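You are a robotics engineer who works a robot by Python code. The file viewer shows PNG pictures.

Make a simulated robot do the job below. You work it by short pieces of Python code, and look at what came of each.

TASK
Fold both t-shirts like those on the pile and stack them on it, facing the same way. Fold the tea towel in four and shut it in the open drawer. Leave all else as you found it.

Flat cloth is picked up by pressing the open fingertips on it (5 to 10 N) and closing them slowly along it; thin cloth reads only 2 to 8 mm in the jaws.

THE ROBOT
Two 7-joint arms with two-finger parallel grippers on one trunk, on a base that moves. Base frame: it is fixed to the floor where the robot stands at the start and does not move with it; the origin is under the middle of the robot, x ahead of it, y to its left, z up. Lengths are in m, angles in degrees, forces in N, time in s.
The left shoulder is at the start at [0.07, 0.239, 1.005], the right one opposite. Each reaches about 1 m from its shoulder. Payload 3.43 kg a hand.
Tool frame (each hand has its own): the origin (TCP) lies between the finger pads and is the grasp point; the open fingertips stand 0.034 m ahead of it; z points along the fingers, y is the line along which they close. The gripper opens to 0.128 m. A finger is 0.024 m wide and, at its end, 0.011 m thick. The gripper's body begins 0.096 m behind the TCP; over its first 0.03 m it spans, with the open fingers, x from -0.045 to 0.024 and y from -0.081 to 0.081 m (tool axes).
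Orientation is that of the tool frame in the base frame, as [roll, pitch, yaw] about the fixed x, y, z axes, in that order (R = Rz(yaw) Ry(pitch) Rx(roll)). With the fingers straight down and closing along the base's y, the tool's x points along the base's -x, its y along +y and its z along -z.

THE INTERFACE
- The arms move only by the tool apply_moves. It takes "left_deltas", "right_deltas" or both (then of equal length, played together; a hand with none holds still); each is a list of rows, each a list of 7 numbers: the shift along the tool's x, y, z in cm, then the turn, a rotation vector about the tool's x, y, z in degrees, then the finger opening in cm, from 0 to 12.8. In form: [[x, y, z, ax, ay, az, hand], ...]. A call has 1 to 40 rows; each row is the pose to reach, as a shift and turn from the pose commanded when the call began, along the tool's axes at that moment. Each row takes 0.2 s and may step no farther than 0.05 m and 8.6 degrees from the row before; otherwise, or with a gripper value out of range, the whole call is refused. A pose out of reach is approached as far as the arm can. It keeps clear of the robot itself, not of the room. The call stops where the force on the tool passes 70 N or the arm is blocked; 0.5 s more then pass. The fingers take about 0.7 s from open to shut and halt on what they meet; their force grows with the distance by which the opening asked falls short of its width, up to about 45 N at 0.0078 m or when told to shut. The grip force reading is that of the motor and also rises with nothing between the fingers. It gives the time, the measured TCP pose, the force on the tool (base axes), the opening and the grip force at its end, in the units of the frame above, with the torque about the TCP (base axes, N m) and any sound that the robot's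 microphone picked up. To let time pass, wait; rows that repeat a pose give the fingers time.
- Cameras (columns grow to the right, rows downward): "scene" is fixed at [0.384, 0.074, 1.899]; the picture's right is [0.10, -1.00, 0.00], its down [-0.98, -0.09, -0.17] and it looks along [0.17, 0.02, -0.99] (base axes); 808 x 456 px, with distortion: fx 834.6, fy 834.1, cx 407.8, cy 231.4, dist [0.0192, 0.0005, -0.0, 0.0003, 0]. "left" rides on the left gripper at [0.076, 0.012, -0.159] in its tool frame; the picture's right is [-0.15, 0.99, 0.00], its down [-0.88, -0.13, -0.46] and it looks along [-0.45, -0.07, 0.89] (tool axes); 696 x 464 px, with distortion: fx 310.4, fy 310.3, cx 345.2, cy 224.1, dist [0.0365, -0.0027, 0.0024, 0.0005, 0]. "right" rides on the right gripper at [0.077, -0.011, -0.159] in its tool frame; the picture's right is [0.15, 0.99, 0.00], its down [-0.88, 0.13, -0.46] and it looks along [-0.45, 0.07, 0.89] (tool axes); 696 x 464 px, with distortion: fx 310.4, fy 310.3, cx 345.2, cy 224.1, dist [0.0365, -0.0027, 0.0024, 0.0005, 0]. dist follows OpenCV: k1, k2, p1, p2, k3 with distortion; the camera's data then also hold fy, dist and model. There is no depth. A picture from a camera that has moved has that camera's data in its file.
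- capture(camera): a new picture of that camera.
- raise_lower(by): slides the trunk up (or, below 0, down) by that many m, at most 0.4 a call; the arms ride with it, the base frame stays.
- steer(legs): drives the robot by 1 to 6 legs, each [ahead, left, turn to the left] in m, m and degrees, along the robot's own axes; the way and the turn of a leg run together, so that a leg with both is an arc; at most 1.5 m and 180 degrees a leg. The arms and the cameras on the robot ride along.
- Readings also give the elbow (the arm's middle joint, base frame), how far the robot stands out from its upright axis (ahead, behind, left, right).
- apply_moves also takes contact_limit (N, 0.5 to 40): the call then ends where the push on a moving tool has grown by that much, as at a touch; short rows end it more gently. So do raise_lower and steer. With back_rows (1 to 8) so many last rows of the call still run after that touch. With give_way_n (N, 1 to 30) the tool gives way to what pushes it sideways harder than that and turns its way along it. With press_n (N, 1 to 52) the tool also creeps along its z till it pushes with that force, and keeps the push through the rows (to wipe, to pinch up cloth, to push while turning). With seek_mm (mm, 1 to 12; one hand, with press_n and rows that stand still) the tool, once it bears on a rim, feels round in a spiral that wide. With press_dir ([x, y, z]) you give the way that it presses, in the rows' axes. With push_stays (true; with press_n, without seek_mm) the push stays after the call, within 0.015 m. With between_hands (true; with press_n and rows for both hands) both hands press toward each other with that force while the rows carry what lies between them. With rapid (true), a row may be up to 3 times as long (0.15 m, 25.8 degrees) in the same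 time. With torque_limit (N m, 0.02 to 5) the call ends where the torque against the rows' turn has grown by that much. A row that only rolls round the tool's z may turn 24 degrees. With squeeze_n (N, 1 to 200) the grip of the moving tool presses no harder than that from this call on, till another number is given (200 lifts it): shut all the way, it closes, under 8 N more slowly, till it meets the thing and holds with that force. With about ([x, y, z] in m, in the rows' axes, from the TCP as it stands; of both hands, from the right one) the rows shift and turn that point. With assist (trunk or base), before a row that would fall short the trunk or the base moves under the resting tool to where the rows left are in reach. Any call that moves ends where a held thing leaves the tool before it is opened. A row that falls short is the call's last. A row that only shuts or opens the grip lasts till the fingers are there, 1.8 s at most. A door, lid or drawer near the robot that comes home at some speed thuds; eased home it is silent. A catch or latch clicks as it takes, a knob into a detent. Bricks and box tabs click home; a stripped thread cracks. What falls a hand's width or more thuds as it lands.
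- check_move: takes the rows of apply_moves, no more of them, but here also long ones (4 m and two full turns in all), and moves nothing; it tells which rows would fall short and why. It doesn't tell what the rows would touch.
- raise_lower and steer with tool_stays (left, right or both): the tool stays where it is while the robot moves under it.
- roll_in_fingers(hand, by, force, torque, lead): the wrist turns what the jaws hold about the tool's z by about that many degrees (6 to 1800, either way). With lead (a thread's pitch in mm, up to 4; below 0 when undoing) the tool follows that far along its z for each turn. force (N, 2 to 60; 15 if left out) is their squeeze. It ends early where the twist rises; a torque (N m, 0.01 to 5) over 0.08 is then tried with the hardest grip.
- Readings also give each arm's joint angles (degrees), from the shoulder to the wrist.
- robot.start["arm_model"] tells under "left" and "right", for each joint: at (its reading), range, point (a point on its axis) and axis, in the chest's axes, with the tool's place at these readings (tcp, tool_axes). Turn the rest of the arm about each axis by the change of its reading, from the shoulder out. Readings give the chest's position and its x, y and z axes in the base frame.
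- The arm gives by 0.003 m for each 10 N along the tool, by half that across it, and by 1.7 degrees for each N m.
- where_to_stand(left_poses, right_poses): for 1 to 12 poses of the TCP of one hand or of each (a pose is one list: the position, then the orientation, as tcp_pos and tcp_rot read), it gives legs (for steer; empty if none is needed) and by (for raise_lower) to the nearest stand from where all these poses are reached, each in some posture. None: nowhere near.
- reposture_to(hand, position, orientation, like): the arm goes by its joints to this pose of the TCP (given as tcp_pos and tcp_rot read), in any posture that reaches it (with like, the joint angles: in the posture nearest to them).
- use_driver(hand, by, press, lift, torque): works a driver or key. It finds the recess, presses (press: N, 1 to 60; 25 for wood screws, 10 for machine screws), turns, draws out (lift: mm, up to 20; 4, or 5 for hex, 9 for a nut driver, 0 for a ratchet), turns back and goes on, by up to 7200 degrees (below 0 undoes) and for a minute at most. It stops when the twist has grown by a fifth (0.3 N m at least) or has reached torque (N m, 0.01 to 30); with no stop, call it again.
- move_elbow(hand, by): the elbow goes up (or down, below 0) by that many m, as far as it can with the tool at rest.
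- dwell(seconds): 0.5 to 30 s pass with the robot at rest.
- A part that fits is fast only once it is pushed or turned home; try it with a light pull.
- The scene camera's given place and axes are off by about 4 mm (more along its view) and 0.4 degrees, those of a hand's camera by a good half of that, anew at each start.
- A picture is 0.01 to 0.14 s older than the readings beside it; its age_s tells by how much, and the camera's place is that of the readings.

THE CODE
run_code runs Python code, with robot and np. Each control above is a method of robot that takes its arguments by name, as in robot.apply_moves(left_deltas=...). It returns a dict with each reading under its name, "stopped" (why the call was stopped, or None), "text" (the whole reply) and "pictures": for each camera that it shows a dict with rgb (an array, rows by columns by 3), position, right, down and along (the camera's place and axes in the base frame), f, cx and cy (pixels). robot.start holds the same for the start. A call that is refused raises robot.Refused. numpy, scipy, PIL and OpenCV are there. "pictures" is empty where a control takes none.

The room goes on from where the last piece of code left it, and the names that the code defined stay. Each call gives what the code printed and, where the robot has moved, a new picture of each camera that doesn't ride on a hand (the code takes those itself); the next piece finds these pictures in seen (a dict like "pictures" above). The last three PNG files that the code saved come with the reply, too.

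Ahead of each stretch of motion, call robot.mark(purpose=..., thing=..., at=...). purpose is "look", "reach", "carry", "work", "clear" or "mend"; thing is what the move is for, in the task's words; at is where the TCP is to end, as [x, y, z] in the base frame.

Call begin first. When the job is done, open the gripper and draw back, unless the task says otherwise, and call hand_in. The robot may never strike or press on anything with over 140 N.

Request:
begin()

```text
The code runs in /workdir/runs/start0.
time: 0.0
left_tcp_pos: [0.6539, 0.3078, 0.9208]
left_tcp_rot: [-180.0, -0.1, -179.9]
left_force: [0.0, 0.0, 0.0]
left_ft_torque: [0.0, 0.0, 0.0]
left_gripper_width: 0.1281
left_grip_force: 0.1
left_joint angles: [110.0, 43.7, -98.0, 87.0, 103.9, -96.5, 43.2]
left_elbow: [0.384, 0.512, 1.114]
right_tcp_pos: [0.7017, -0.1713, 0.8505]
right_tcp_rot: [-179.9, -0.1, 180.0]
right_force: [0.0, 0.0, 0.0]
right_ft_torque: [0.0, 0.0, 0.0]
right_gripper_width: 0.1281
right_grip_force: 0.2
right_joint angles: [95.2, 27.8, -85.5, 78.6, 93.0, -97.6, 51.1]
right_elbow: [0.462, -0.411, 1.043]
trunk travel left (down, up): [-0.485, 0.455]
robot x, y, heading: [0.0009, 0.0041, 0.2]
stands out: [0.76, 0.3, 0.59, 0.49]
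chest position: [0.0048, 0.0005, 1.0043]
chest axes: [[1.0, 0.0, -0.0048], [0.0, 1.0, -0.0005], [0.0048, 0.0005, 1.0]]
at 0 s; pictures: scene
```

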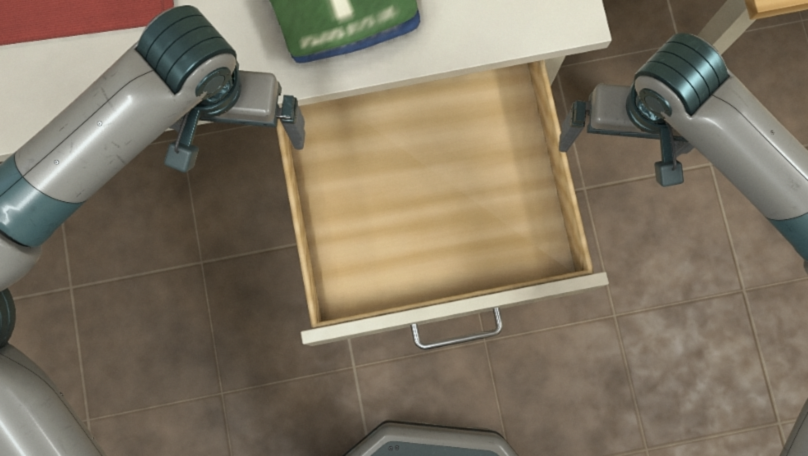

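```python
import numpy as np, cv2
from PIL import Image
print(robot.start.keys())
def save(p,name,scale=1):
    im=Image.fromarray(p['rgb'])
    if scale!=1: im=im.resize((int(im.width*scale),int(im.height*scale)),Image.LANCZOS)
    im.save(name)
for c in ['left','right','scene']:
    r=robot.capture(camera=c)
    p=r['pictures'][c]
    print(c,{k:v for k,v in p.items() if k!='rgb'})
    save(p,c+'.png',1.5)
print(robot.start['arm_model'])
print(robot.start['text'])
```

```text
dict_keys(['stopped', 'text', 'time', 'left_tcp_pos', 'left_tcp_rot', 'left_force', 'left_ft_torque', 'left_gripper_width', 'left_grip_force', 'left_joint angles', 'left_elbow', 'right_tcp_pos', 'right_tcp_rot', 'right_force', 'right_ft_torque', 'right_gripper_width', 'right_grip_force', 'right_joint angles', 'right_elbow', 'trunk travel left (down, up)', 'robot x, y, heading', 'stands out', 'chest position', 'chest axes', 'pictures', 'arm_model'])
left {'position': array([0.5776, 0.3191, 1.0798]), 'right': array([ 0.1447,  0.9895, -0.001 ]), 'down': array([ 0.8821, -0.1286,  0.4532]), 'along': array([ 0.4483, -0.0665, -0.8914]), 'f': 310.4, 'cx': 345.2, 'cy': 224.1, 'fy': 310.3, 'dist': array([ 0.0365, -0.0027,  0.0024,  0.0005,  0.    ]), 'model': 'radial', 'age_s': 0.026}
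right {'position': array([ 0.6246, -0.1822,  1.01  ]), 'right': array([-0.1469,  0.9891, -0.0012]), 'down': array([0.8816, 0.1315, 0.4534]), 'along': array([ 0.4486,  0.0655, -0.8914]), 'f': 310.4, 'cx': 345.2, 'cy': 224.1, 'fy': 310.3, 'dist': array([ 0.0365, -0.0027,  0.0024,  0.0005,  0.    ]), 'model': 'radial', 'age_s': 0.026}
scene {'position': array([0.384, 0.074, 1.899]), 'right': array([ 0.0955, -0.9954,  0.    ]), 'down': array([-0.9816, -0.0942, -0.1662]), 'along': array([ 0.1654,  0.0159, -0.9861]), 'f': 834.6, 'cx': 407.8, 'cy': 231.4, 'fy': 834.1, 'dist': array([ 0.0192,  0.0005, -0.    ,  0.0003,  0.    ]), 'model': 'radial', 'age_s': 0.022}
{'left': {'at': [109.97, 43.71, -98.02, 87.01, 103.92, -96.47, 43.15], 'range': [[-66.0, 170.0], [-23.0, 147.0], [-147.0, 147.0], [2.0, 144.0], [-164.0, 164.0], [-115.0, 115.0], [-172.0, 172.0]], 'point': [[0.0652, 0.1628, 0.0008], [0.0652, 0.2389, 0.0008], [0.1524, 0.3277, 0.033], [0.3783, 0.5115, 0.1115], [0.4773, 0.4621, 0.1323], [0.6431, 0.3067, 0.1594], [0.6436, 0.3068, 0.1044]], 'axis': [[0.0, -1.0, -0.0005], [-0.346, -0.0005, 0.9382], [-0.6782, -0.6908, -0.2505], [0.2522, 0.1013, -0.9624], [-0.7247, 0.6788, -0.1184], [-0.6831, -0.7303, -0.006], [-0.0082, -0.0005, 1.0]], 'slides': [False, False, False, False, False, False, False], 'tcp': [0.6451, 0.3068, -0.0766], 'tool_axes': [[-1.0, -0.0011, -0.0082], [-0.0011, 1.0, 0.0005], [0.0082, 0.0005, -1.0]]}, 'right': {'at': [95.22, 27.82, -85.49, 78.56, 92.96, -97.63, 51.11], 'range': [[-66.0, 170.0], [-23.0, 147.0], [-147.0, 147.0], [2.0, 144.0], [-164.0, 164.0], [-115.0, 115.0], [-172.0, 172.0]], 'point': [[0.0652, -0.1638, 0.0006], [0.0652, -0.24, 0.0006], [0.1783, -0.3, 0.0114], [0.4572, -0.4111, 0.0408], [0.5493, -0.3487, 0.0575], [0.6915, -0.1721, 0.089], [0.692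, -0.1721, 0.034]], 'axis': [[0.0, -1.0, -0.0005], [0.0958, 0.0005, -0.9954], [0.8804, -0.4667, 0.0845], [-0.1321, -0.0701, 0.9888], [0.6211, 0.7715, 0.1377], [0.7783, -0.6278, 0.0072], [0.0086, -0.0007, -1.0]], 'slides': [False, False, False, False, False, False, False], 'tcp': [0.6935, -0.1722, -0.147], 'tool_axes': [[-1.0, 0.0001, -0.0086], [0.0001, 1.0, -0.0007], [0.0086, -0.0007, -1.0]]}}
time: 0.0
left_tcp_pos: [0.6539, 0.3078, 0.9208]
left_tcp_rot: [-180.0, -0.1, -179.9]
left_force: [0.0, 0.0, 0.0]
left_ft_torque: [0.0, 0.0, 0.0]
left_gripper_width: 0.1281
left_grip_force: 0.1
left_joint angles: [110.0, 43.7, -98.0, 87.0, 103.9, -96.5, 43.2]
left_elbow: [0.384, 0.512, 1.114]
right_tcp_pos: [0.7017, -0.1713, 0.8505]
right_tcp_rot: [-179.9, -0.1, 180.0]
right_force: [0.0, 0.0, 0.0]
right_ft_torque: [0.0, 0.0, 0.0]
right_gripper_width: 0.1281
right_grip_force: 0.2
right_joint angles: [95.2, 27.8, -85.5, 78.6, 93.0, -97.6, 51.1]
right_elbow: [0.462, -0.411, 1.043]
trunk travel left (down, up): [-0.485, 0.455]
robot x, y, heading: [0.0009, 0.0041, 0.2]
stands out: [0.76, 0.3, 0.59, 0.49]
chest position: [0.0048, 0.0005, 1.0043]
chest axes: [[1.0, 0.0, -0.0048], [0.0, 1.0, -0.0005], [0.0048, 0.0005, 1.0]]
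at 0 s; pictures: left.png, right.png, scene.png
```

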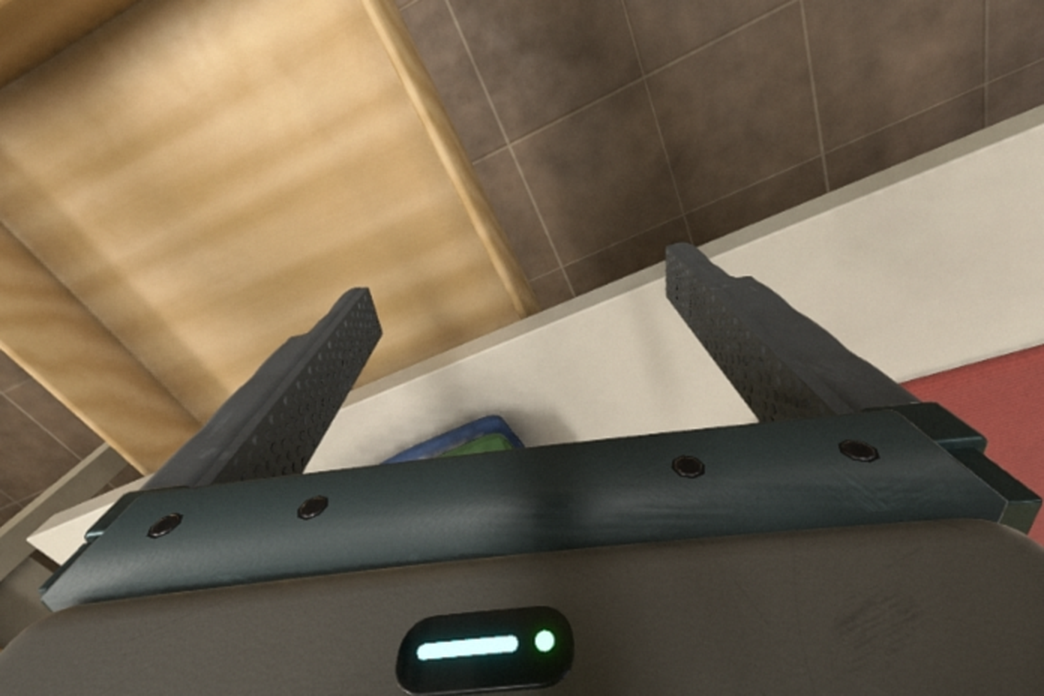

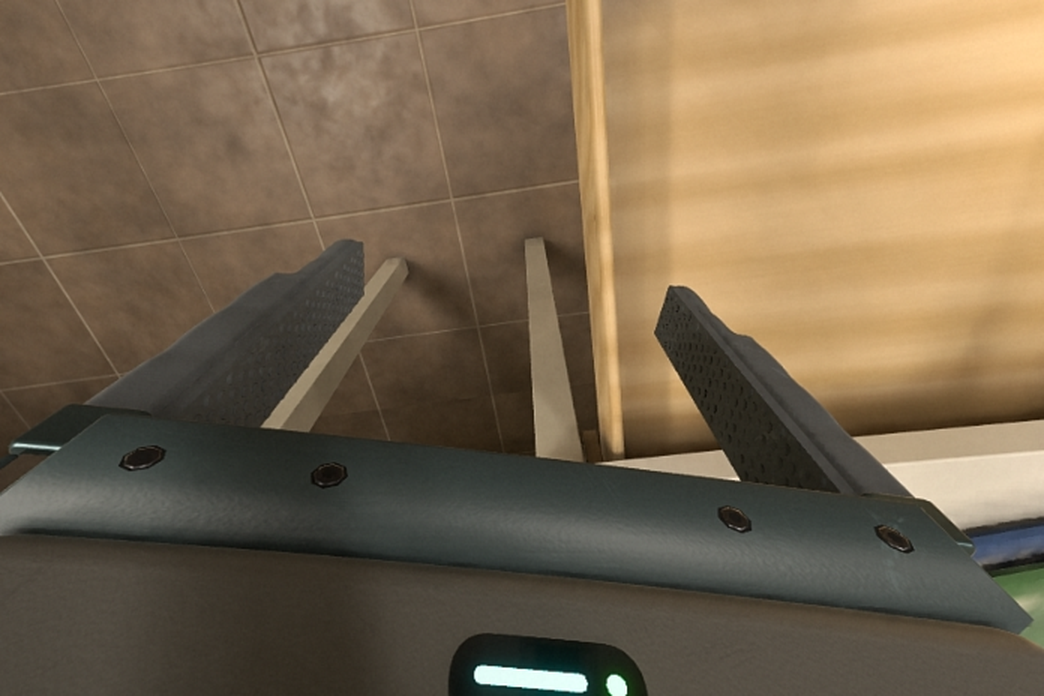

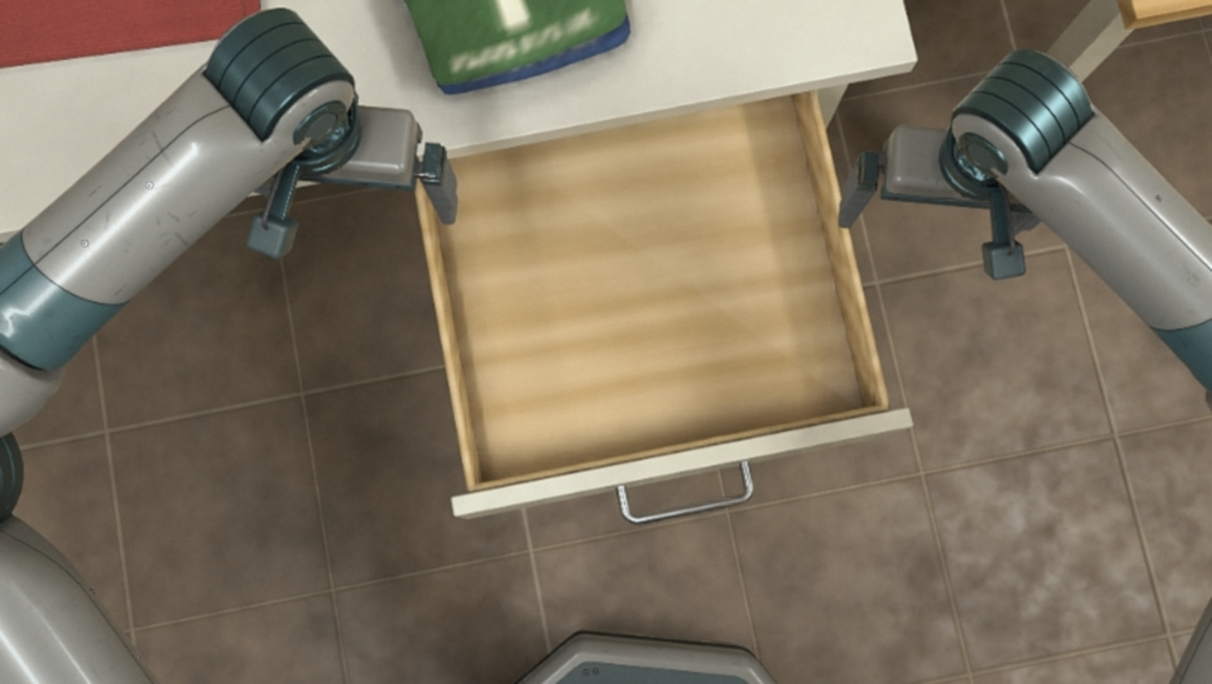

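```python
from scipy.spatial.transform import Rotation as Rot
def Rm(rpy): return Rot.from_euler('xyz',rpy,degrees=True).as_matrix()
def Kof(p): return np.array([[p['f'],0,p['cx']],[0,p.get('fy',p['f']),p['cy']],[0,0,1.]])
def ray(p,u,v):
    x=cv2.undistortPoints(np.array([[[u,v]]],float),Kof(p),np.array(p['dist'],float))[0,0]
    d=x[0]*np.array(p['right'])+x[1]*np.array(p['down'])+np.array(p['along'])
    return d/np.linalg.norm(d)
def onz(p,u,v,z):
    d=ray(p,u,v); o=np.array(p['position']); return o+d*(z-o[2])/d[2]
def proj(p,P):
    P=np.atleast_2d(np.array(P,float))-np.array(p['position'])
    C=np.stack([P@p['right'],P@p['down'],P@p['along']],1)
    x=C[:,0]/C[:,2]; y=C[:,1]/C[:,2]; k1,k2,p1,p2,k3=p['dist']
    r2=x*x+y*y; rad=1+k1*r2+k2*r2*r2+k3*r2**3
    xd=x*rad+2*p1*x*y+p2*(r2+2*x*x); yd=y*rad+p1*(r2+2*y*y)+2*p2*x*y
    uv=np.stack([p['f']*xd+p['cx'],p.get('fy',p['f'])*yd+p['cy']],1)
    uv[(C[:,2]<0.01)|(r2>4)]=-1e4
    return uv
def tri(obs):
    A=np.zeros((3,3));b=np.zeros(3)
    for p,u,v in obs:
        d=ray(p,u,v);M=np.eye(3)-np.outer(d,d);A+=M;b+=M@np.array(p['position'])
    X=np.linalg.solve(A,b)
    return X,[np.round(proj(p,X)[0]-[u,v],1) for p,u,v in obs]
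def cap(c): return robot.capture(camera=c)['pictures'][c]
P0={c:cap(c) for c in ['left','right','scene']}
np.set_printoptions(precision=4,suppress=True,linewidth=160)
# table corner (top) : scene (611,40); left (28/1.5, 539/1.5)
print(tri([(P0['scene'],610.5,41),(P0['left'],28/1.5,539/1.5)]))
for z in [0.7,0.75,0.8]:
    print(z,[onz(P0['scene'],u,v,z) for u,v in [(610,41),(0,155),(300,100)]],[onz(P0['left'],u/1.5,v/1.5,z) for u,v in [(1040,120),(345,410)]])
print([onz(P0['scene'],u,v,0) for u,v in [(385,423),(500,433)]])
```

```text
(array([ 0.8705, -0.1681,  0.7749]), [array([0.2, 1.4]), array([0.8, 1.2])])
0.7 [array([ 0.905, -0.183,  0.7  ]), array([0.6414, 0.7023, 0.7   ]), array([0.7682, 0.2729, 0.7   ])] [array([0.6498, 0.6845, 0.7   ]), array([0.8249, 0.1098, 0.7   ])]
0.75 [array([ 0.8833, -0.1722,  0.75  ]), array([0.6307, 0.6761, 0.75  ]), array([0.7522, 0.2646, 0.75  ])] [array([0.6403, 0.6364, 0.75  ]), array([0.7923, 0.1373, 0.75  ])]
0.8 [array([ 0.8616, -0.1615,  0.8   ]), array([0.6199, 0.6499, 0.8   ]), array([0.7362, 0.2563, 0.8   ])] [array([0.6308, 0.5883, 0.8   ]), array([0.7598, 0.1649, 0.8   ])]
[array([0.2682, 0.1138, 0.    ]), array([ 0.2712, -0.1418,  0.    ])]
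at 0 s; pictures: none, as the robot has not moved
```

```python
from scipy.spatial.transform import Slerp
S={'r':robot.start}
def upd(r):
    S['r']=r; return r
def pose(h):
    r=S['r']; return np.array(r[h+'_tcp_pos'],float),Rm(r[h+'_tcp_rot'])
GR={'left':12.8,'right':12.8}
R0=np.diag([-1.,1,-1])
def Rd(yaw=0,tilt=0,roll=0):
    # fingers down, turned by yaw about z; tilt>0 points the fingers ahead; roll>0 points the fingers to the left
    return Rot.from_euler('z',yaw,degrees=True).as_matrix()@Rot.from_euler('y',-tilt,degrees=True).as_matrix()@Rot.from_euler('x',roll,degrees=True).as_matrix()@R0
def torows(h,traj):
    p0,Rr=pose(h); rows=[]
    for p,R,g in traj:
        rows.append([float(v) for v in list(Rr.T@(np.array(p)-p0)*100)+list(Rot.from_matrix(Rr.T@R).as_rotvec(degrees=True))+[g]])
    return rows
def ease(t): return 0.5*t+0.5*(1-np.cos(np.pi*t))/2
def seg(a,b,n):
    sl=Slerp([0,1],Rot.from_matrix([a[1],b[1]])); out=[]
    for i in range(1,n+1):
        t=ease(i/n); out.append((np.array(a[0])*(1-t)+np.array(b[0])*t,sl(t).as_matrix(),a[2]*(1-t)+b[2]*t))
    return out
def nrows(a,b,v=0.045,w=8.0):
    d=np.linalg.norm(np.array(a[0])-b[0]); an=np.degrees(Rot.from_matrix(a[1].T@b[1]).magnitude())
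    return max(1,int(np.ceil(1.3*max(d/v,an/w))))
def cur(h):
    p,R=pose(h); return (p,R,GR[h])
def brief(r):
    print('stopped:',r['stopped'],'t',r['time'],'base',r['robot x, y, heading'],'trunk',r['trunk travel left (down, up)'])
    for h in ['left','right']:
        print(' ',h,r[h+'_tcp_pos'],r[h+'_tcp_rot'],'F',r[h+'_force'],'w',r[h+'_gripper_width'],'gf',r[h+'_grip_force'],'j',r[h+'_joint angles'],'el',r[h+'_elbow'])
def play(L=None,R=None,check=False,quiet=False,**kw):
    a={}
    if L is not None: a['left_deltas']=torows('left',L)
    if R is not None: a['right_deltas']=torows('right',R)
    if check:
        r=robot.check_move(**a); print(r['text']); return r
    r=upd(robot.apply_moves(**a,**kw))
    if L is not None: GR['left']=L[-1][2]
    if R is not None: GR['right']=R[-1][2]
    if not quiet: brief(r)
    return r
def goto(L=None,R=None,v=0.045,n=None,**kw):
    if n is None: n=max([nrows(cur(h),t,v) for h,t in (('left',L),('right',R)) if t is not None])
    return play(seg(cur('left'),L,n) if L is not None else None,seg(cur('right'),R,n) if R is not None else None,**kw)
Lt=([0.62,0.55,1.27],Rd(25,22),12.8); Rt=([0.72,-0.10,1.27],Rd(5,22),12.8)
goto(Lt,Rt,check=True)
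```

```text
every row is in reach
at 0 s; pictures: scene
```

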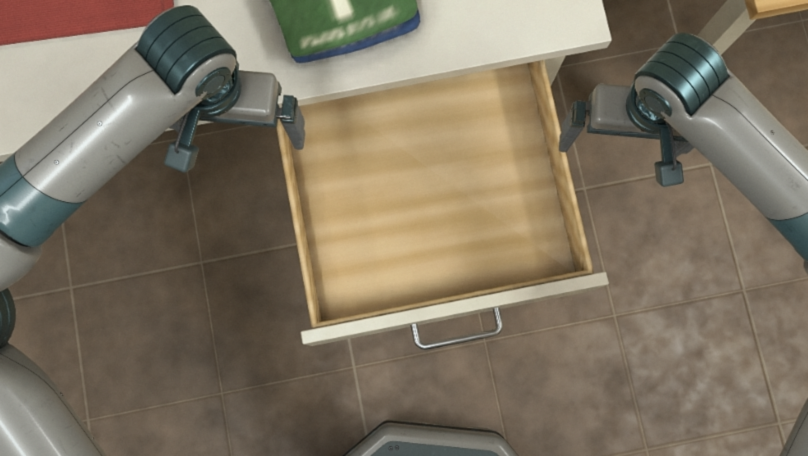

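```python
robot.mark(purpose="look",thing="t-shirts, tea towel and pile on the table",at=[0.62,0.55,1.27])
r=goto(Lt,Rt)
P1={c:cap(c) for c in ['left','right','scene']}
def saverot(p,name,scale=1.5):
    im=Image.fromarray(p['rgb'][::-1,::-1].copy()); im=im.resize((int(im.width*scale),int(im.height*scale)),Image.LANCZOS); im.save(name)
save(P1['left'],'left.png',1.5); save(P1['right'],'right.png',1.5)
print(P1['scene']['position'])
```

```text
stopped: None t 4.1 base [0.0009, 0.0041, 0.2] trunk [-0.485, 0.455]
  left [0.6191, 0.5498, 1.2709] [-179.9, 22.0, -155.2] F [1.8, 0.8, -0.9] w 0.1281 gf 0.1 j [142.0, 42.7, -104.1, 48.4, 92.5, -111.5, 24.7] el [0.283, 0.507, 1.265]
  right [0.719, -0.1014, 1.2712] [179.8, 21.9, -175.1] F [-0.9, -0.1, 0.3] w 0.1281 gf 0.0 j [128.9, 5.1, -80.9, 34.4, 92.9, -108.7, 26.9] el [0.401, -0.246, 1.278]
[0.384 0.074 1.899]
at 4 s; pictures: scene, left.png, right.png
```

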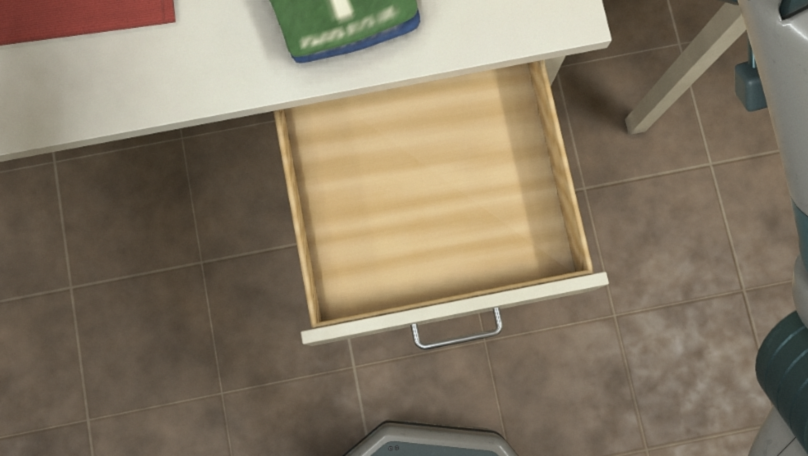

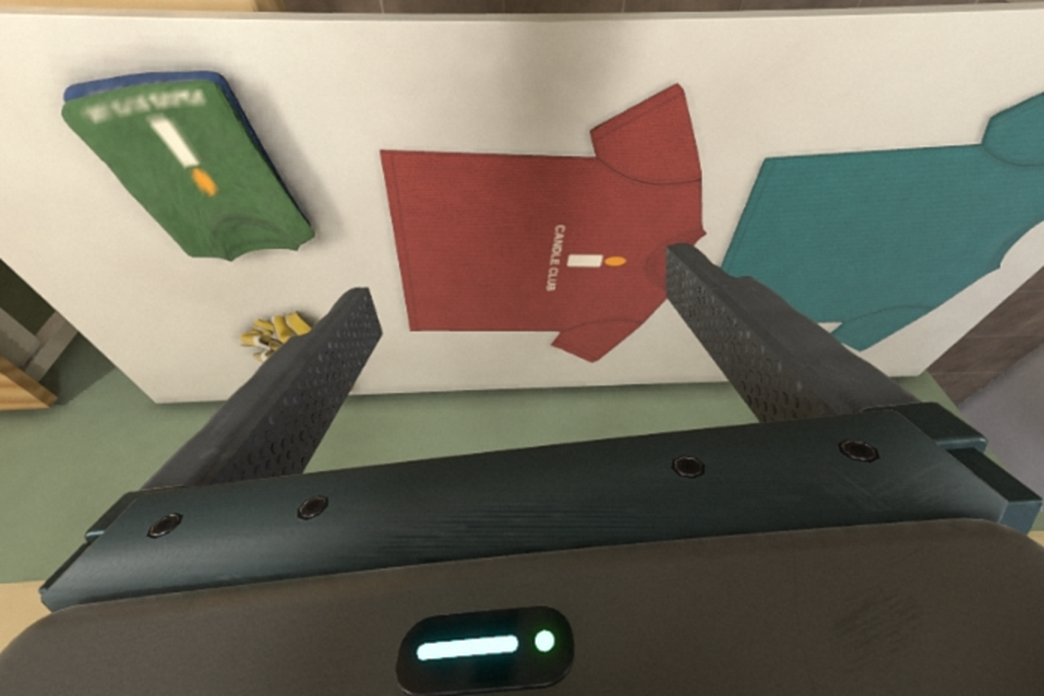

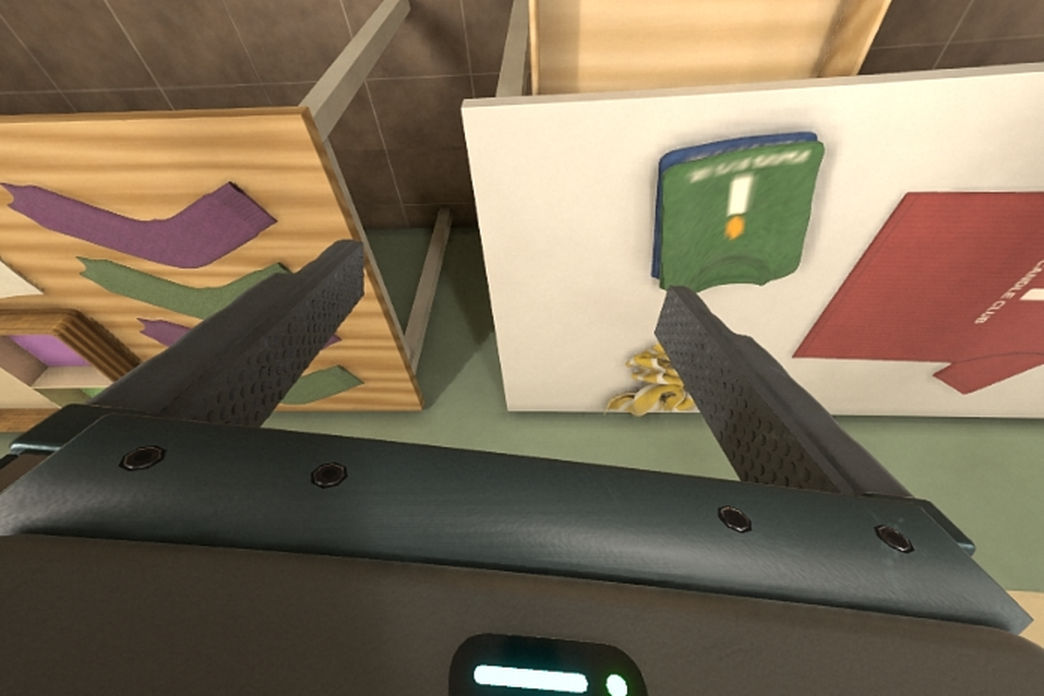

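```python
ZT=0.775
print(tri([(P1['scene'],610.5,41),(P1['right'],463/1.5,107/1.5),(P0['left'],28/1.5,539/1.5)]))
print('red hem corner',tri([(P1['scene'],175,22),(P1['right'],906/1.5,192/1.5),(P1['left'],381/1.5,150/1.5)]))
print('red hem far',tri([(P1['right'],793/1.5,356/1.5),(P1['left'],410/1.5,330/1.5)]))
print('far corner',tri([(P1['right'],508/1.5,410/1.5),(P1['left'],157/1.5,403/1.5)]))
print('flame',tri([(P1['right'],735/1.5,227/1.5),(P1['left'],204/1.5,181/1.5)]))
for u,v in [(1040,8),(300,20),(917,376),(1040,268)]: print(onz(P1['left'],u/1.5,v/1.5,ZT))
for u,v in [(610.5,41),(300,100),(0,155)]: print(onz(P1['scene'],u,v,ZT))
```

```text
(array([ 0.868 , -0.1669,  0.7755]), [array([-0.6,  2.8]), array([-0.5,  2.1]), array([0.1, 0.2])])
red hem corner (array([0.8361, 0.4506, 0.7774]), [array([-1.,  3.]), array([-1.5,  1.6]), array([-0.4,  0.4])])
red hem far (array([1.1808, 0.5332, 0.7822]), [array([-0.1,  0.3]), array([ 0. , -0.3])])
far corner (array([1.5558, 0.0385, 0.7738]), [array([ 0. , -0.2]), array([-0. ,  0.3])])
flame (array([0.9207, 0.2414, 0.8115]), [array([-0. ,  0.1]), array([ 0., -0.])])
[0.4756 1.1548 0.775 ]
[0.7109 0.3563 0.775 ]
[1.0736 1.6939 0.775 ]
[0.7585 1.6022 0.775 ]
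[ 0.8725 -0.1676  0.775 ]
[0.7442 0.2604 0.775 ]
[0.6253 0.663  0.775 ]
at 4 s; pictures: none, as the robot has not moved
```

```python
TH=16.55; O=np.array([0.868,-0.167])
A=np.array([np.cos(np.radians(TH)),np.sin(np.radians(TH))]); B=np.array([-A[1],A[0]])
def W(a,b,z=0.0):
    xy=O+a*A+b*B; return np.array([xy[0],xy[1],ZT+z])
def T(P):
    d=np.array(P[:2])-O; return np.array([d@A,d@B,(P[2]-ZT) if len(P)>2 else 0])
def ortho(p,a0,a1,b0,b1,z=0.0,res=0.001,grid=0.1,name=None,marks=()):
    aa=np.arange(a1,a0,-res); bb=np.arange(b1,b0,-res)
    BB,AA=np.meshgrid(bb,aa)
    P=np.stack([O[0]+AA*A[0]+BB*B[0],O[1]+AA*A[1]+BB*B[1],np.full(AA.shape,ZT+z)],-1).reshape(-1,3)
    uv=proj(p,P).astype(np.float32).reshape(AA.shape+(2,))
    im=cv2.remap(p['rgb'],uv[...,0],uv[...,1],cv2.INTER_CUBIC)
    if grid:
        ov=im.copy()
        for a in np.arange(np.ceil(a0/grid)*grid,a1,grid):
            y=int(round((a1-a)/res)); cv2.line(ov,(0,y),(im.shape[1],y),(0,0,255),1)
        for b in np.arange(np.ceil(b0/grid)*grid,b1,grid):
            x=int(round((b1-b)/res)); cv2.line(ov,(x,0),(x,im.shape[0]),(0,0,255),1)
        im=cv2.addWeighted(im,0.75,ov,0.25,0)
        for a in np.arange(np.ceil(a0/grid)*grid,a1,grid):
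            y=int(round((a1-a)/res)); cv2.putText(im,'%.2f'%a,(2,y-2),0,0.45,(0,0,255),1,cv2.LINE_AA)
        for b in np.arange(np.ceil(b0/grid)*grid,b1,grid):
            x=int(round((b1-b)/res)); cv2.putText(im,'%.2f'%b,(x+2,12),0,0.45,(0,0,255),1,cv2.LINE_AA)
    for a,b in marks: cv2.circle(im,(int((b1-b)/res),int((a1-a)/res)),4,(255,0,255),1,cv2.LINE_AA)
    if name: Image.fromarray(im).save(name)
    return im
ortho(P1['left'],-0.1,0.8,-0.05,1.8,res=0.00125,name='o1.png')
ortho(P1['right'],-0.1,0.8,-0.1,0.9,z=0.035,name='o2.png')
im=Image.fromarray(P1['left']['rgb'][20:260,20:260][::-1,::-1].copy()).resize((960,960),Image.LANCZOS); im.save('c.png')
print(T([0,0,0]))
```

```text
[-0.7845  0.4073 -0.775 ]
at 4 s; pictures: o1.png, o2.png, c.png
```

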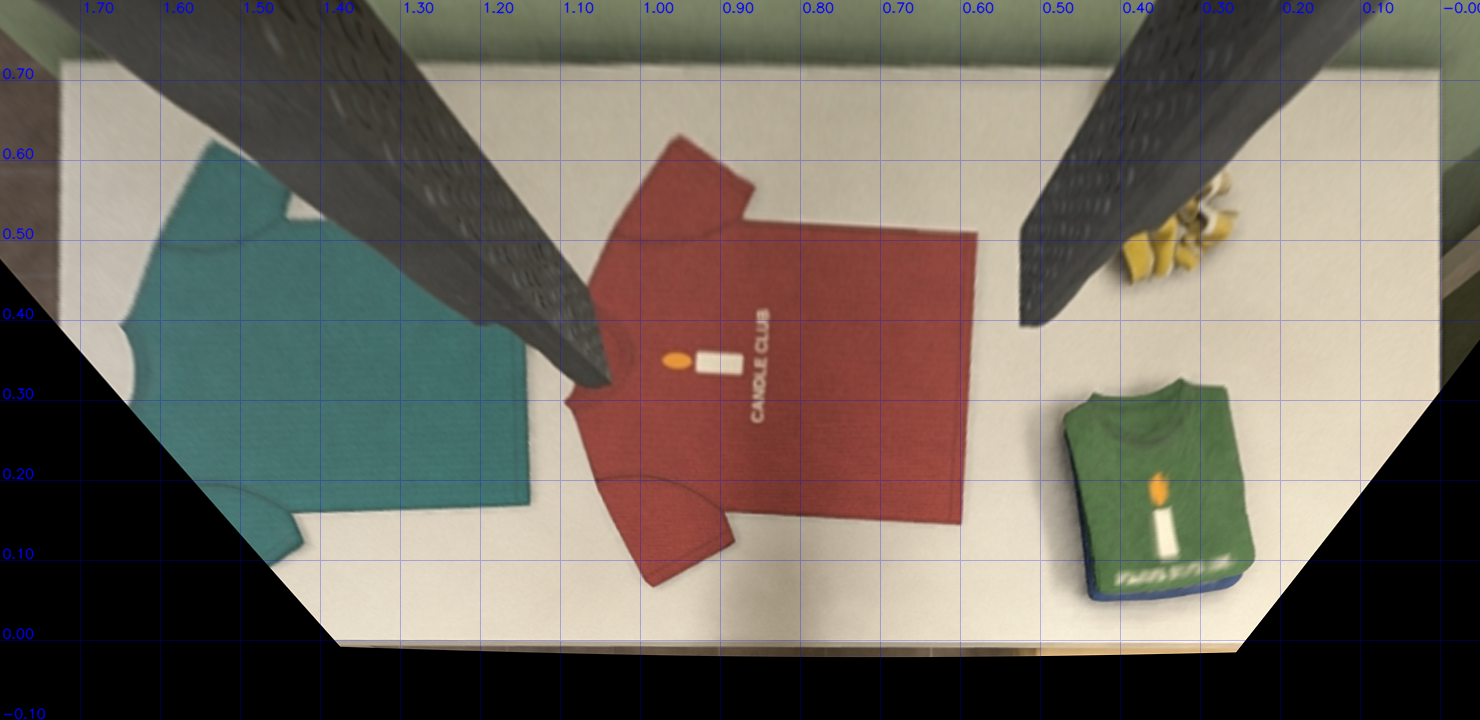

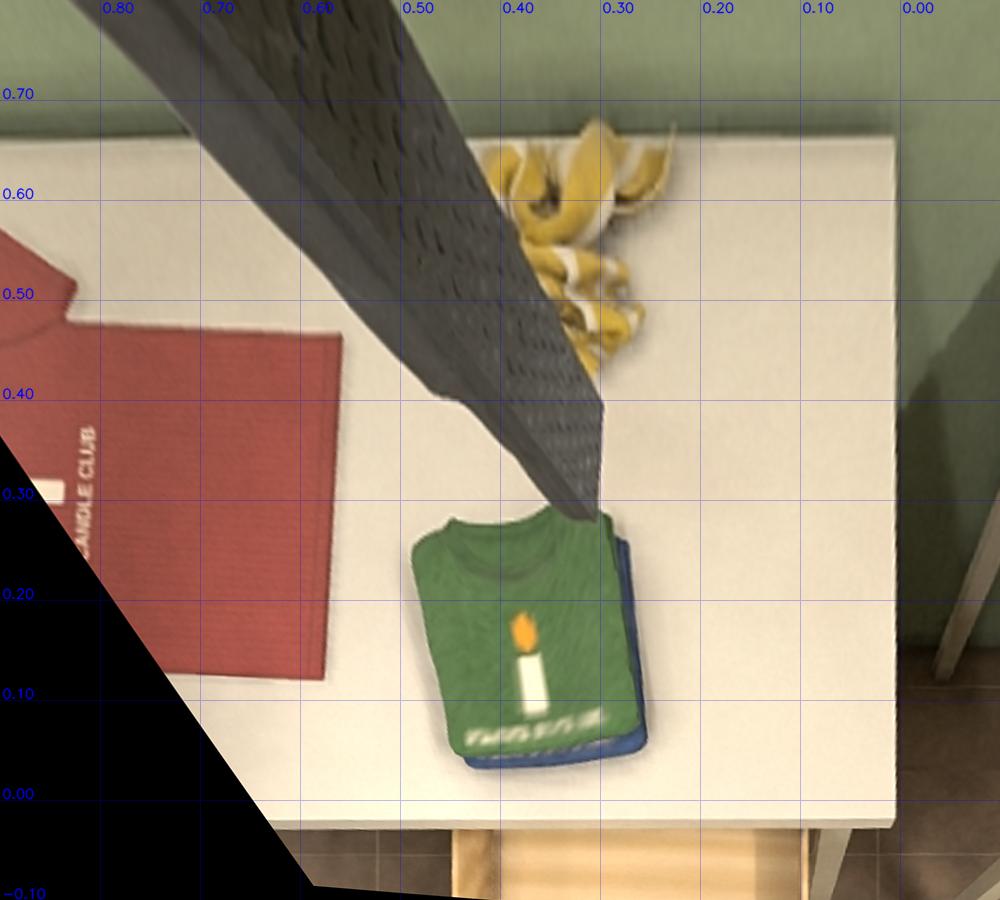

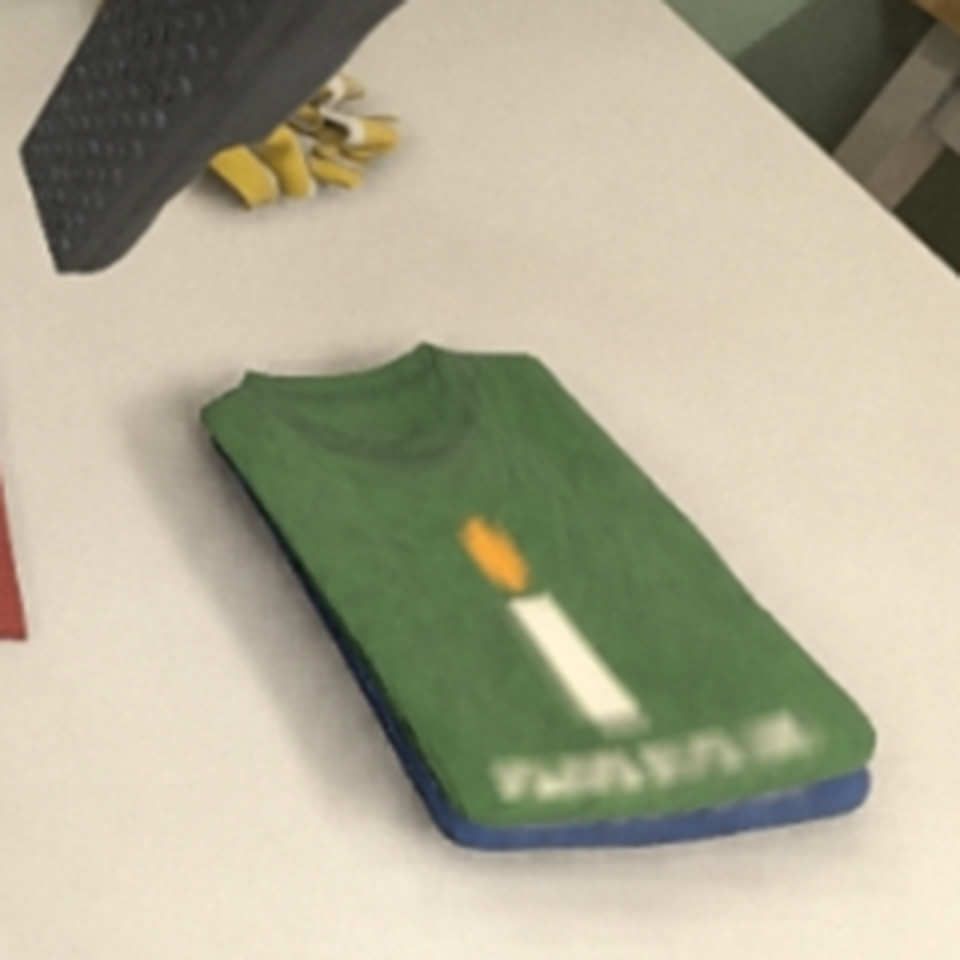

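```python
i1=ortho(P0['left'],-1.2,0.6,-0.2,2.4,z=-ZT,res=0.003,grid=0.2)
i2=ortho(P1['scene'],-1.2,0.6,-0.2,2.4,z=-ZT,res=0.003,grid=0.2)
Image.fromarray(np.vstack([i1,i2])).save('o1.png')
def tp(a,b,z,yaw=0,tilt=0,roll=0):
    return list(map(float,W(a,b,z)))+list(map(float,Rot.from_matrix(Rd(TH+yaw,tilt,roll)).as_euler('xyz',degrees=True)))
r=robot.where_to_stand(left_poses=[tp(0.60,1.53,0.034),tp(0.09,1.53,0.034)],right_poses=[tp(0.52,1.16,0.034),tp(0.18,1.16,0.034)])
print(r['text'])
```

```text
legs: [[0.6, 0.825, 0.0], [0.0, 0.0, 15.0]]
by: 0.3
at 4 s; pictures: scene, o1.png
```

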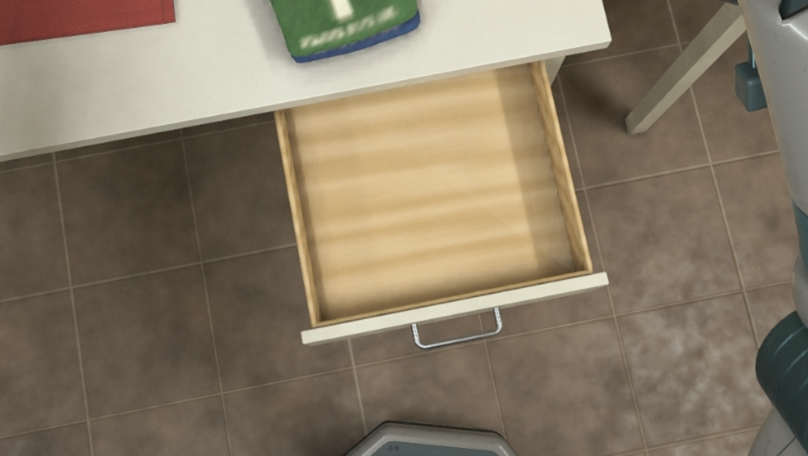

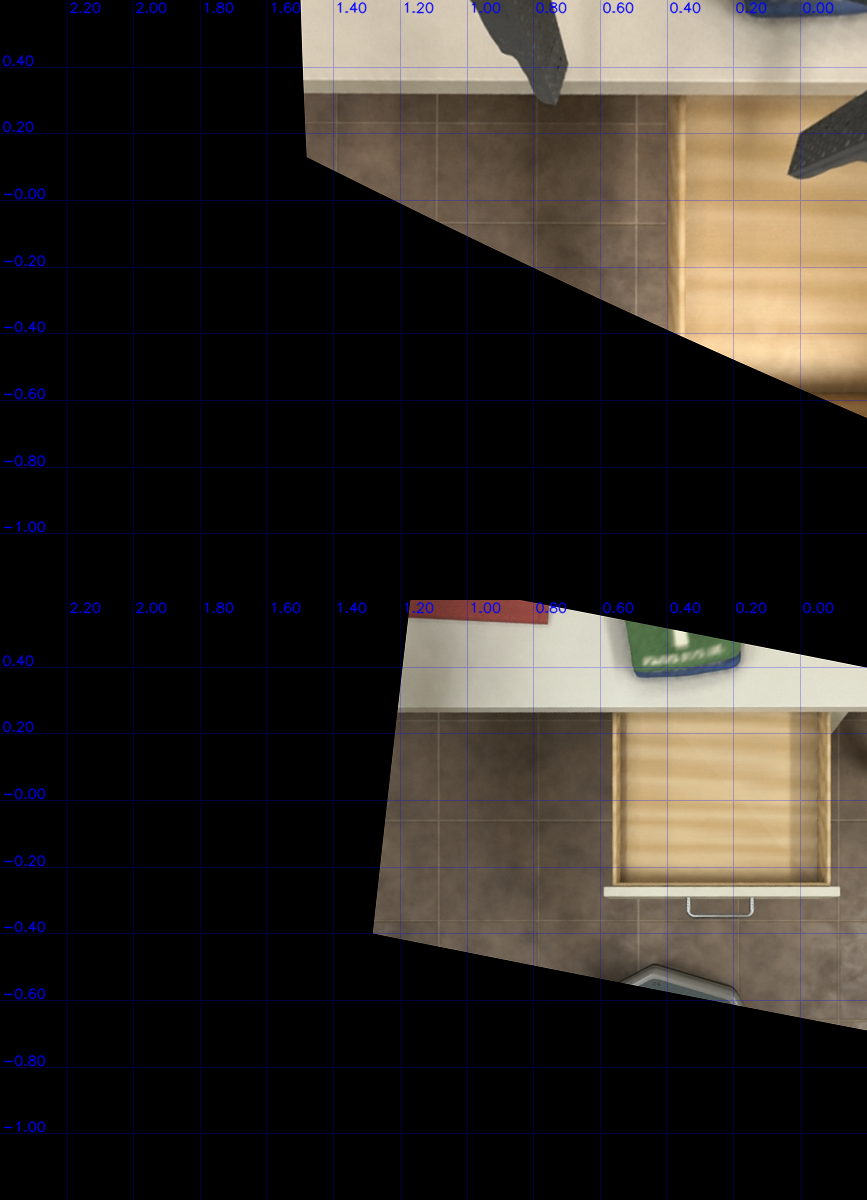

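```python
from scipy.optimize import least_squares
AM=robot.start['arm_model']
def fk(h,q):
    m=AM[h]; R=np.eye(3); t=np.zeros(3); pts=[]
    for i in range(7):
        ax=np.array(m['axis'][i]); ax=ax/np.linalg.norm(ax); p=np.array(m['point'][i])
        pts.append(R@p+t)
        Ri=Rot.from_rotvec(ax*np.radians(q[i]-m['at'][i])).as_matrix()
        t=t+R@(p-Ri@p); R=R@Ri
    return R@np.array(m['tcp'])+t,R@np.array(m['tool_axes']).T,pts
def ik(h,p,R,stand,zc=1.0043,q0=None,mar=4):
    # stand=(a,b,heading in table frame)
    c=W(stand[0],stand[1]); c[2]=zc; Rc=Rot.from_euler('z',TH+stand[2],degrees=True).as_matrix()
    pl=Rc.T@(np.array(p)-c); Rl=Rc.T@R
    rg=np.array(AM[h]['range']); lo=rg[:,0]+mar; hi=rg[:,1]-mar; lo[3]=12
    q0=np.clip(np.array(AM[h]['at'] if q0 is None else q0,float),lo+.1,hi-.1)
    def f(q):
        pp,RR,_=fk(h,q); return np.r_[(pp-pl)*100,Rot.from_matrix(RR.T@Rl).as_rotvec()*30,(q-q0)*0.002]
    s=least_squares(f,q0,bounds=(lo,hi),max_nfev=60)
    e=f(s.x); el=Rc@fk(h,s.x)[2][3]+c
    return np.round(s.x),round(np.linalg.norm(e[:6]),2),np.round(T(el),2)
r=S['r']; print(fk('left',r['left_joint angles'])[0]+r['chest position'],r['left_tcp_pos'])
for zc in [1.0,1.1,1.2]:
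  for sa in [-0.30,-0.22]:
    print(zc,sa)
    for h,a,b,tl in [('left',0.60,1.53,15),('left',0.09,1.53,0),('right',0.52,1.16,0),('right',0.18,1.16,0),('left',0.42,1.53,-30)]:
        print('   ',h,a,b,tl,ik(h,W(a,b,0.034),Rd(TH,tl),(sa,1.36,0),zc))
for z in [0.72,0.745]:
    print([T(onz(P1['scene'],u,v,z)) for u,v in [(302,333),(607,273),(420,347),(498,332),(277,112),(543,62)]])
```

```text
[0.612  0.5485 1.2775] [0.6191, 0.5498, 1.2709]
1.0 -0.3
    left 0.6 1.53 15 (array([  93.,    0., -102.,   12.,   99.,  -76.,   12.]), np.float64(0.79), array([0.19, 1.57, 0.25]))
    left 0.09 1.53 0 (array([105.,  43., -98., 140.,  98., -83.,  96.]), np.float64(0.0), array([0.09, 1.87, 0.31]))
    right 0.52 1.16 0 (array([ 93.,  10., -88.,  29.,  90., -94.,  19.]), np.float64(0.0), array([0.19, 1.08, 0.25]))
    right 0.18 1.16 0 (array([ 93.,  46., -86., 125.,  95., -94.,  80.]), np.float64(0.0), array([0.09, 0.84, 0.24]))
    left 0.42 1.53 -30 (array([  97.,   -0., -143.,   19.,  149., -111.,   12.]), np.float64(0.86), array([0.19, 1.58, 0.26]))
1.0 -0.22
    left 0.6 1.53 15 (array([  97.,   20., -101.,   60.,   91.,  -75.,   40.]), np.float64(0.0), array([0.26, 1.71, 0.28]))
    left 0.09 1.53 0 (array([  84.,   38.,  -73.,  140.,  105., -102.,  104.]), np.float64(6.05), array([0.2 , 1.84, 0.2 ]))
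    right 0.52 1.16 0 (array([ 92.,  26., -87.,  66.,  90., -94.,  41.]), np.float64(0.0), array([0.25, 0.96, 0.24]))
    right 0.18 1.16 0 (array([ 94.,  48., -86., 139.,  97., -93.,  91.]), np.float64(0.0), array([0.15, 0.82, 0.25]))
    left 0.42 1.53 -30 (array([  95.,   20.,  -99.,   60.,  117., -109.,   42.]), np.float64(0.0), array([0.26, 1.72, 0.26]))
1.1 -0.3
    left 0.6 1.53 15 (array([  86.,    0., -103.,   12.,   98.,  -68.,   12.]), np.float64(0.94), array([0.19, 1.57, 0.29]))
    left 0.09 1.53 0 (array([  89.,   43., -100.,  140.,   81.,  -83.,   98.]), np.float64(0.0), array([0.1 , 1.87, 0.31]))
    right 0.52 1.16 0 (array([ 85.,  10., -89.,  28.,  88., -86.,  19.]), np.float64(0.0), array([0.19, 1.08, 0.29]))
    right 0.18 1.16 0 (array([ 82.,  46., -90., 125.,  82., -89.,  79.]), np.float64(0.0), array([0.08, 0.84, 0.28]))
    left 0.42 1.53 -30 (array([  84.,    0., -100.,   12.,  105., -111.,   13.]), np.float64(1.06), array([0.19, 1.57, 0.28]))
1.1 -0.22
    left 0.6 1.53 15 (array([  90.,   19., -103.,   59.,   87.,  -68.,   42.]), np.float64(0.0), array([0.26, 1.71, 0.32]))
    left 0.09 1.53 0 (array([  63.,   38.,  -72.,  140.,   84., -107.,   99.]), np.float64(5.84), array([0.17, 1.84, 0.17]))
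    right 0.52 1.16 0 (array([ 85.,  25., -90.,  66.,  87., -87.,  41.]), np.float64(0.0), array([0.24, 0.97, 0.29]))
    right 0.18 1.16 0 (array([ 80.,  48., -90., 139.,  81., -90.,  91.]), np.float64(0.0), array([0.15, 0.82, 0.27]))
    left 0.42 1.53 -30 (array([  87.,   19., -101.,   58.,  113., -102.,   39.]), np.float64(0.0), array([0.26, 1.71, 0.3 ]))
1.2 -0.3
    left 0.6 1.53 15 (array([  79.,    0., -104.,   12.,   98.,  -59.,   13.]), np.float64(2.15), array([0.18, 1.57, 0.34]))
    left 0.09 1.53 0 (array([  75.,   42., -103.,  134.,   66.,  -82.,   95.]), np.float64(0.0), array([0.09, 1.86, 0.33]))
    right 0.52 1.16 0 (array([ 78.,   2., -90.,  12.,  88., -78.,  10.]), np.float64(0.32), array([0.19, 1.14, 0.34]))
    right 0.18 1.16 0 (array([ 72.,  45., -93., 120.,  71., -83.,  77.]), np.float64(0.0), array([0.08, 0.84, 0.32]))
    left 0.42 1.53 -30 (array([  77.,    0., -102.,   12.,  105., -102.,   12.]), np.float64(2.43), array([0.18, 1.57, 0.33]))
1.2 -0.22
    left 0.6 1.53 15 (array([  82.,   17., -105.,   53.,   85.,  -60.,   40.]), np.float64(0.0), array([0.26, 1.69, 0.36]))
    left 0.09 1.53 0 (array([ 55.,  41., -86., 140.,  62., -97.,  96.]), np.float64(2.98), array([0.13, 1.86, 0.23]))
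    right 0.52 1.16 0 (array([ 78.,  23., -92.,  61.,  83., -79.,  39.]), np.float64(0.0), array([0.24, 0.98, 0.34]))
    right 0.18 1.16 0 (array([ 68.,  47., -94., 134.,  66., -86.,  88.]), np.float64(0.0), array([0.14, 0.83, 0.31]))
    left 0.42 1.53 -30 (array([  79.,   16., -102.,   50.,  109.,  -97.,   33.]), np.float64(0.0), array([0.26, 1.69, 0.34]))
[array([-0.3138,  0.5042, -0.055 ]), array([-0.3134,  0.0649, -0.055 ]), array([-0.3647,  0.3455, -0.055 ]), array([-0.3652,  0.2341, -0.055 ]), array([ 0.0109,  0.485 , -0.055 ]), array([ 0.0111,  0.0854, -0.055 ])]
[array([-0.3155,  0.5014, -0.03  ]), array([-0.3151,  0.0714, -0.03  ]), array([-0.3653,  0.346 , -0.03  ]), array([-0.3658,  0.2369, -0.03  ]), array([ 0.0023,  0.4825, -0.03  ]), array([ 0.0025,  0.0914, -0.03  ])]
at 4 s; pictures: none, as the robot has not moved
```

```python
def leg(frm,to):
    # frm,to: (x,y,heading) base frame -> constant-twist leg
    h=np.radians(frm[2]); d=np.array(to[:2])-np.array(frm[:2])
    dl=np.array([np.cos(h)*d[0]+np.sin(h)*d[1],-np.sin(h)*d[0]+np.cos(h)*d[1]])
    th=np.radians(to[2]-frm[2])
    if abs(th)>1e-4:
        V=np.array([[np.sin(th),-(1-np.cos(th))],[1-np.cos(th),np.sin(th)]])/th; dl=np.linalg.solve(V,dl)
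    return [float(dl[0]),float(dl[1]),float(np.degrees(th))]
def stand():
    x,y,h=S['r']['robot x, y, heading']; t=T([x,y]); return np.array([t[0],t[1],h-TH])
def drive(*stands,**kw):
    frm=list(S['r']['robot x, y, heading']); legs=[]
    for a,b,h in stands:
        to=list(W(a,b)[:2])+[TH+h]; legs.append(leg(frm,to)); frm=to
    r=upd(robot.steer(legs=legs,**kw)); brief(r); print('stand',stand()); return r
robot.mark(purpose="reach",thing="teal t-shirt",at=list(map(float,W(0.05,1.5,0.5))))
r=drive((-0.62,1.0,0))
P2={c:cap(c) for c in ['left','right','scene']}
print(P2['scene']['position'])
ortho(P2['left'],-0.1,0.8,0.5,1.9,name='o1.png')
ortho(P2['right'],-0.1,0.8,0.0,1.4,name='o2.png')
```

```text
stopped: None t 8.0 base [-0.0101, 0.5993, 16.6] trunk [-0.485, 0.455]
  left [0.4252, 1.3049, 1.2704] [-179.9, 22.0, -138.3] F [1.5, 1.1, -0.7] w 0.1281 gf 0.1 j [142.0, 42.7, -104.1, 48.4, 92.5, -111.5, 24.7] el [0.116, 1.166, 1.264]
  right [0.7081, 0.7109, 1.2709] [179.8, 21.9, -158.3] F [-0.8, -0.5, 0.4] w 0.1281 gf 0.1 j [128.9, 5.2, -80.8, 34.6, 93.0, -108.8, 27.1] el [0.446, 0.479, 1.278]
stand [-0.6234  0.9847  0.05  ]
[0.384 0.074 1.899]
at 8 s; pictures: scene, o1.png, o2.png
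```

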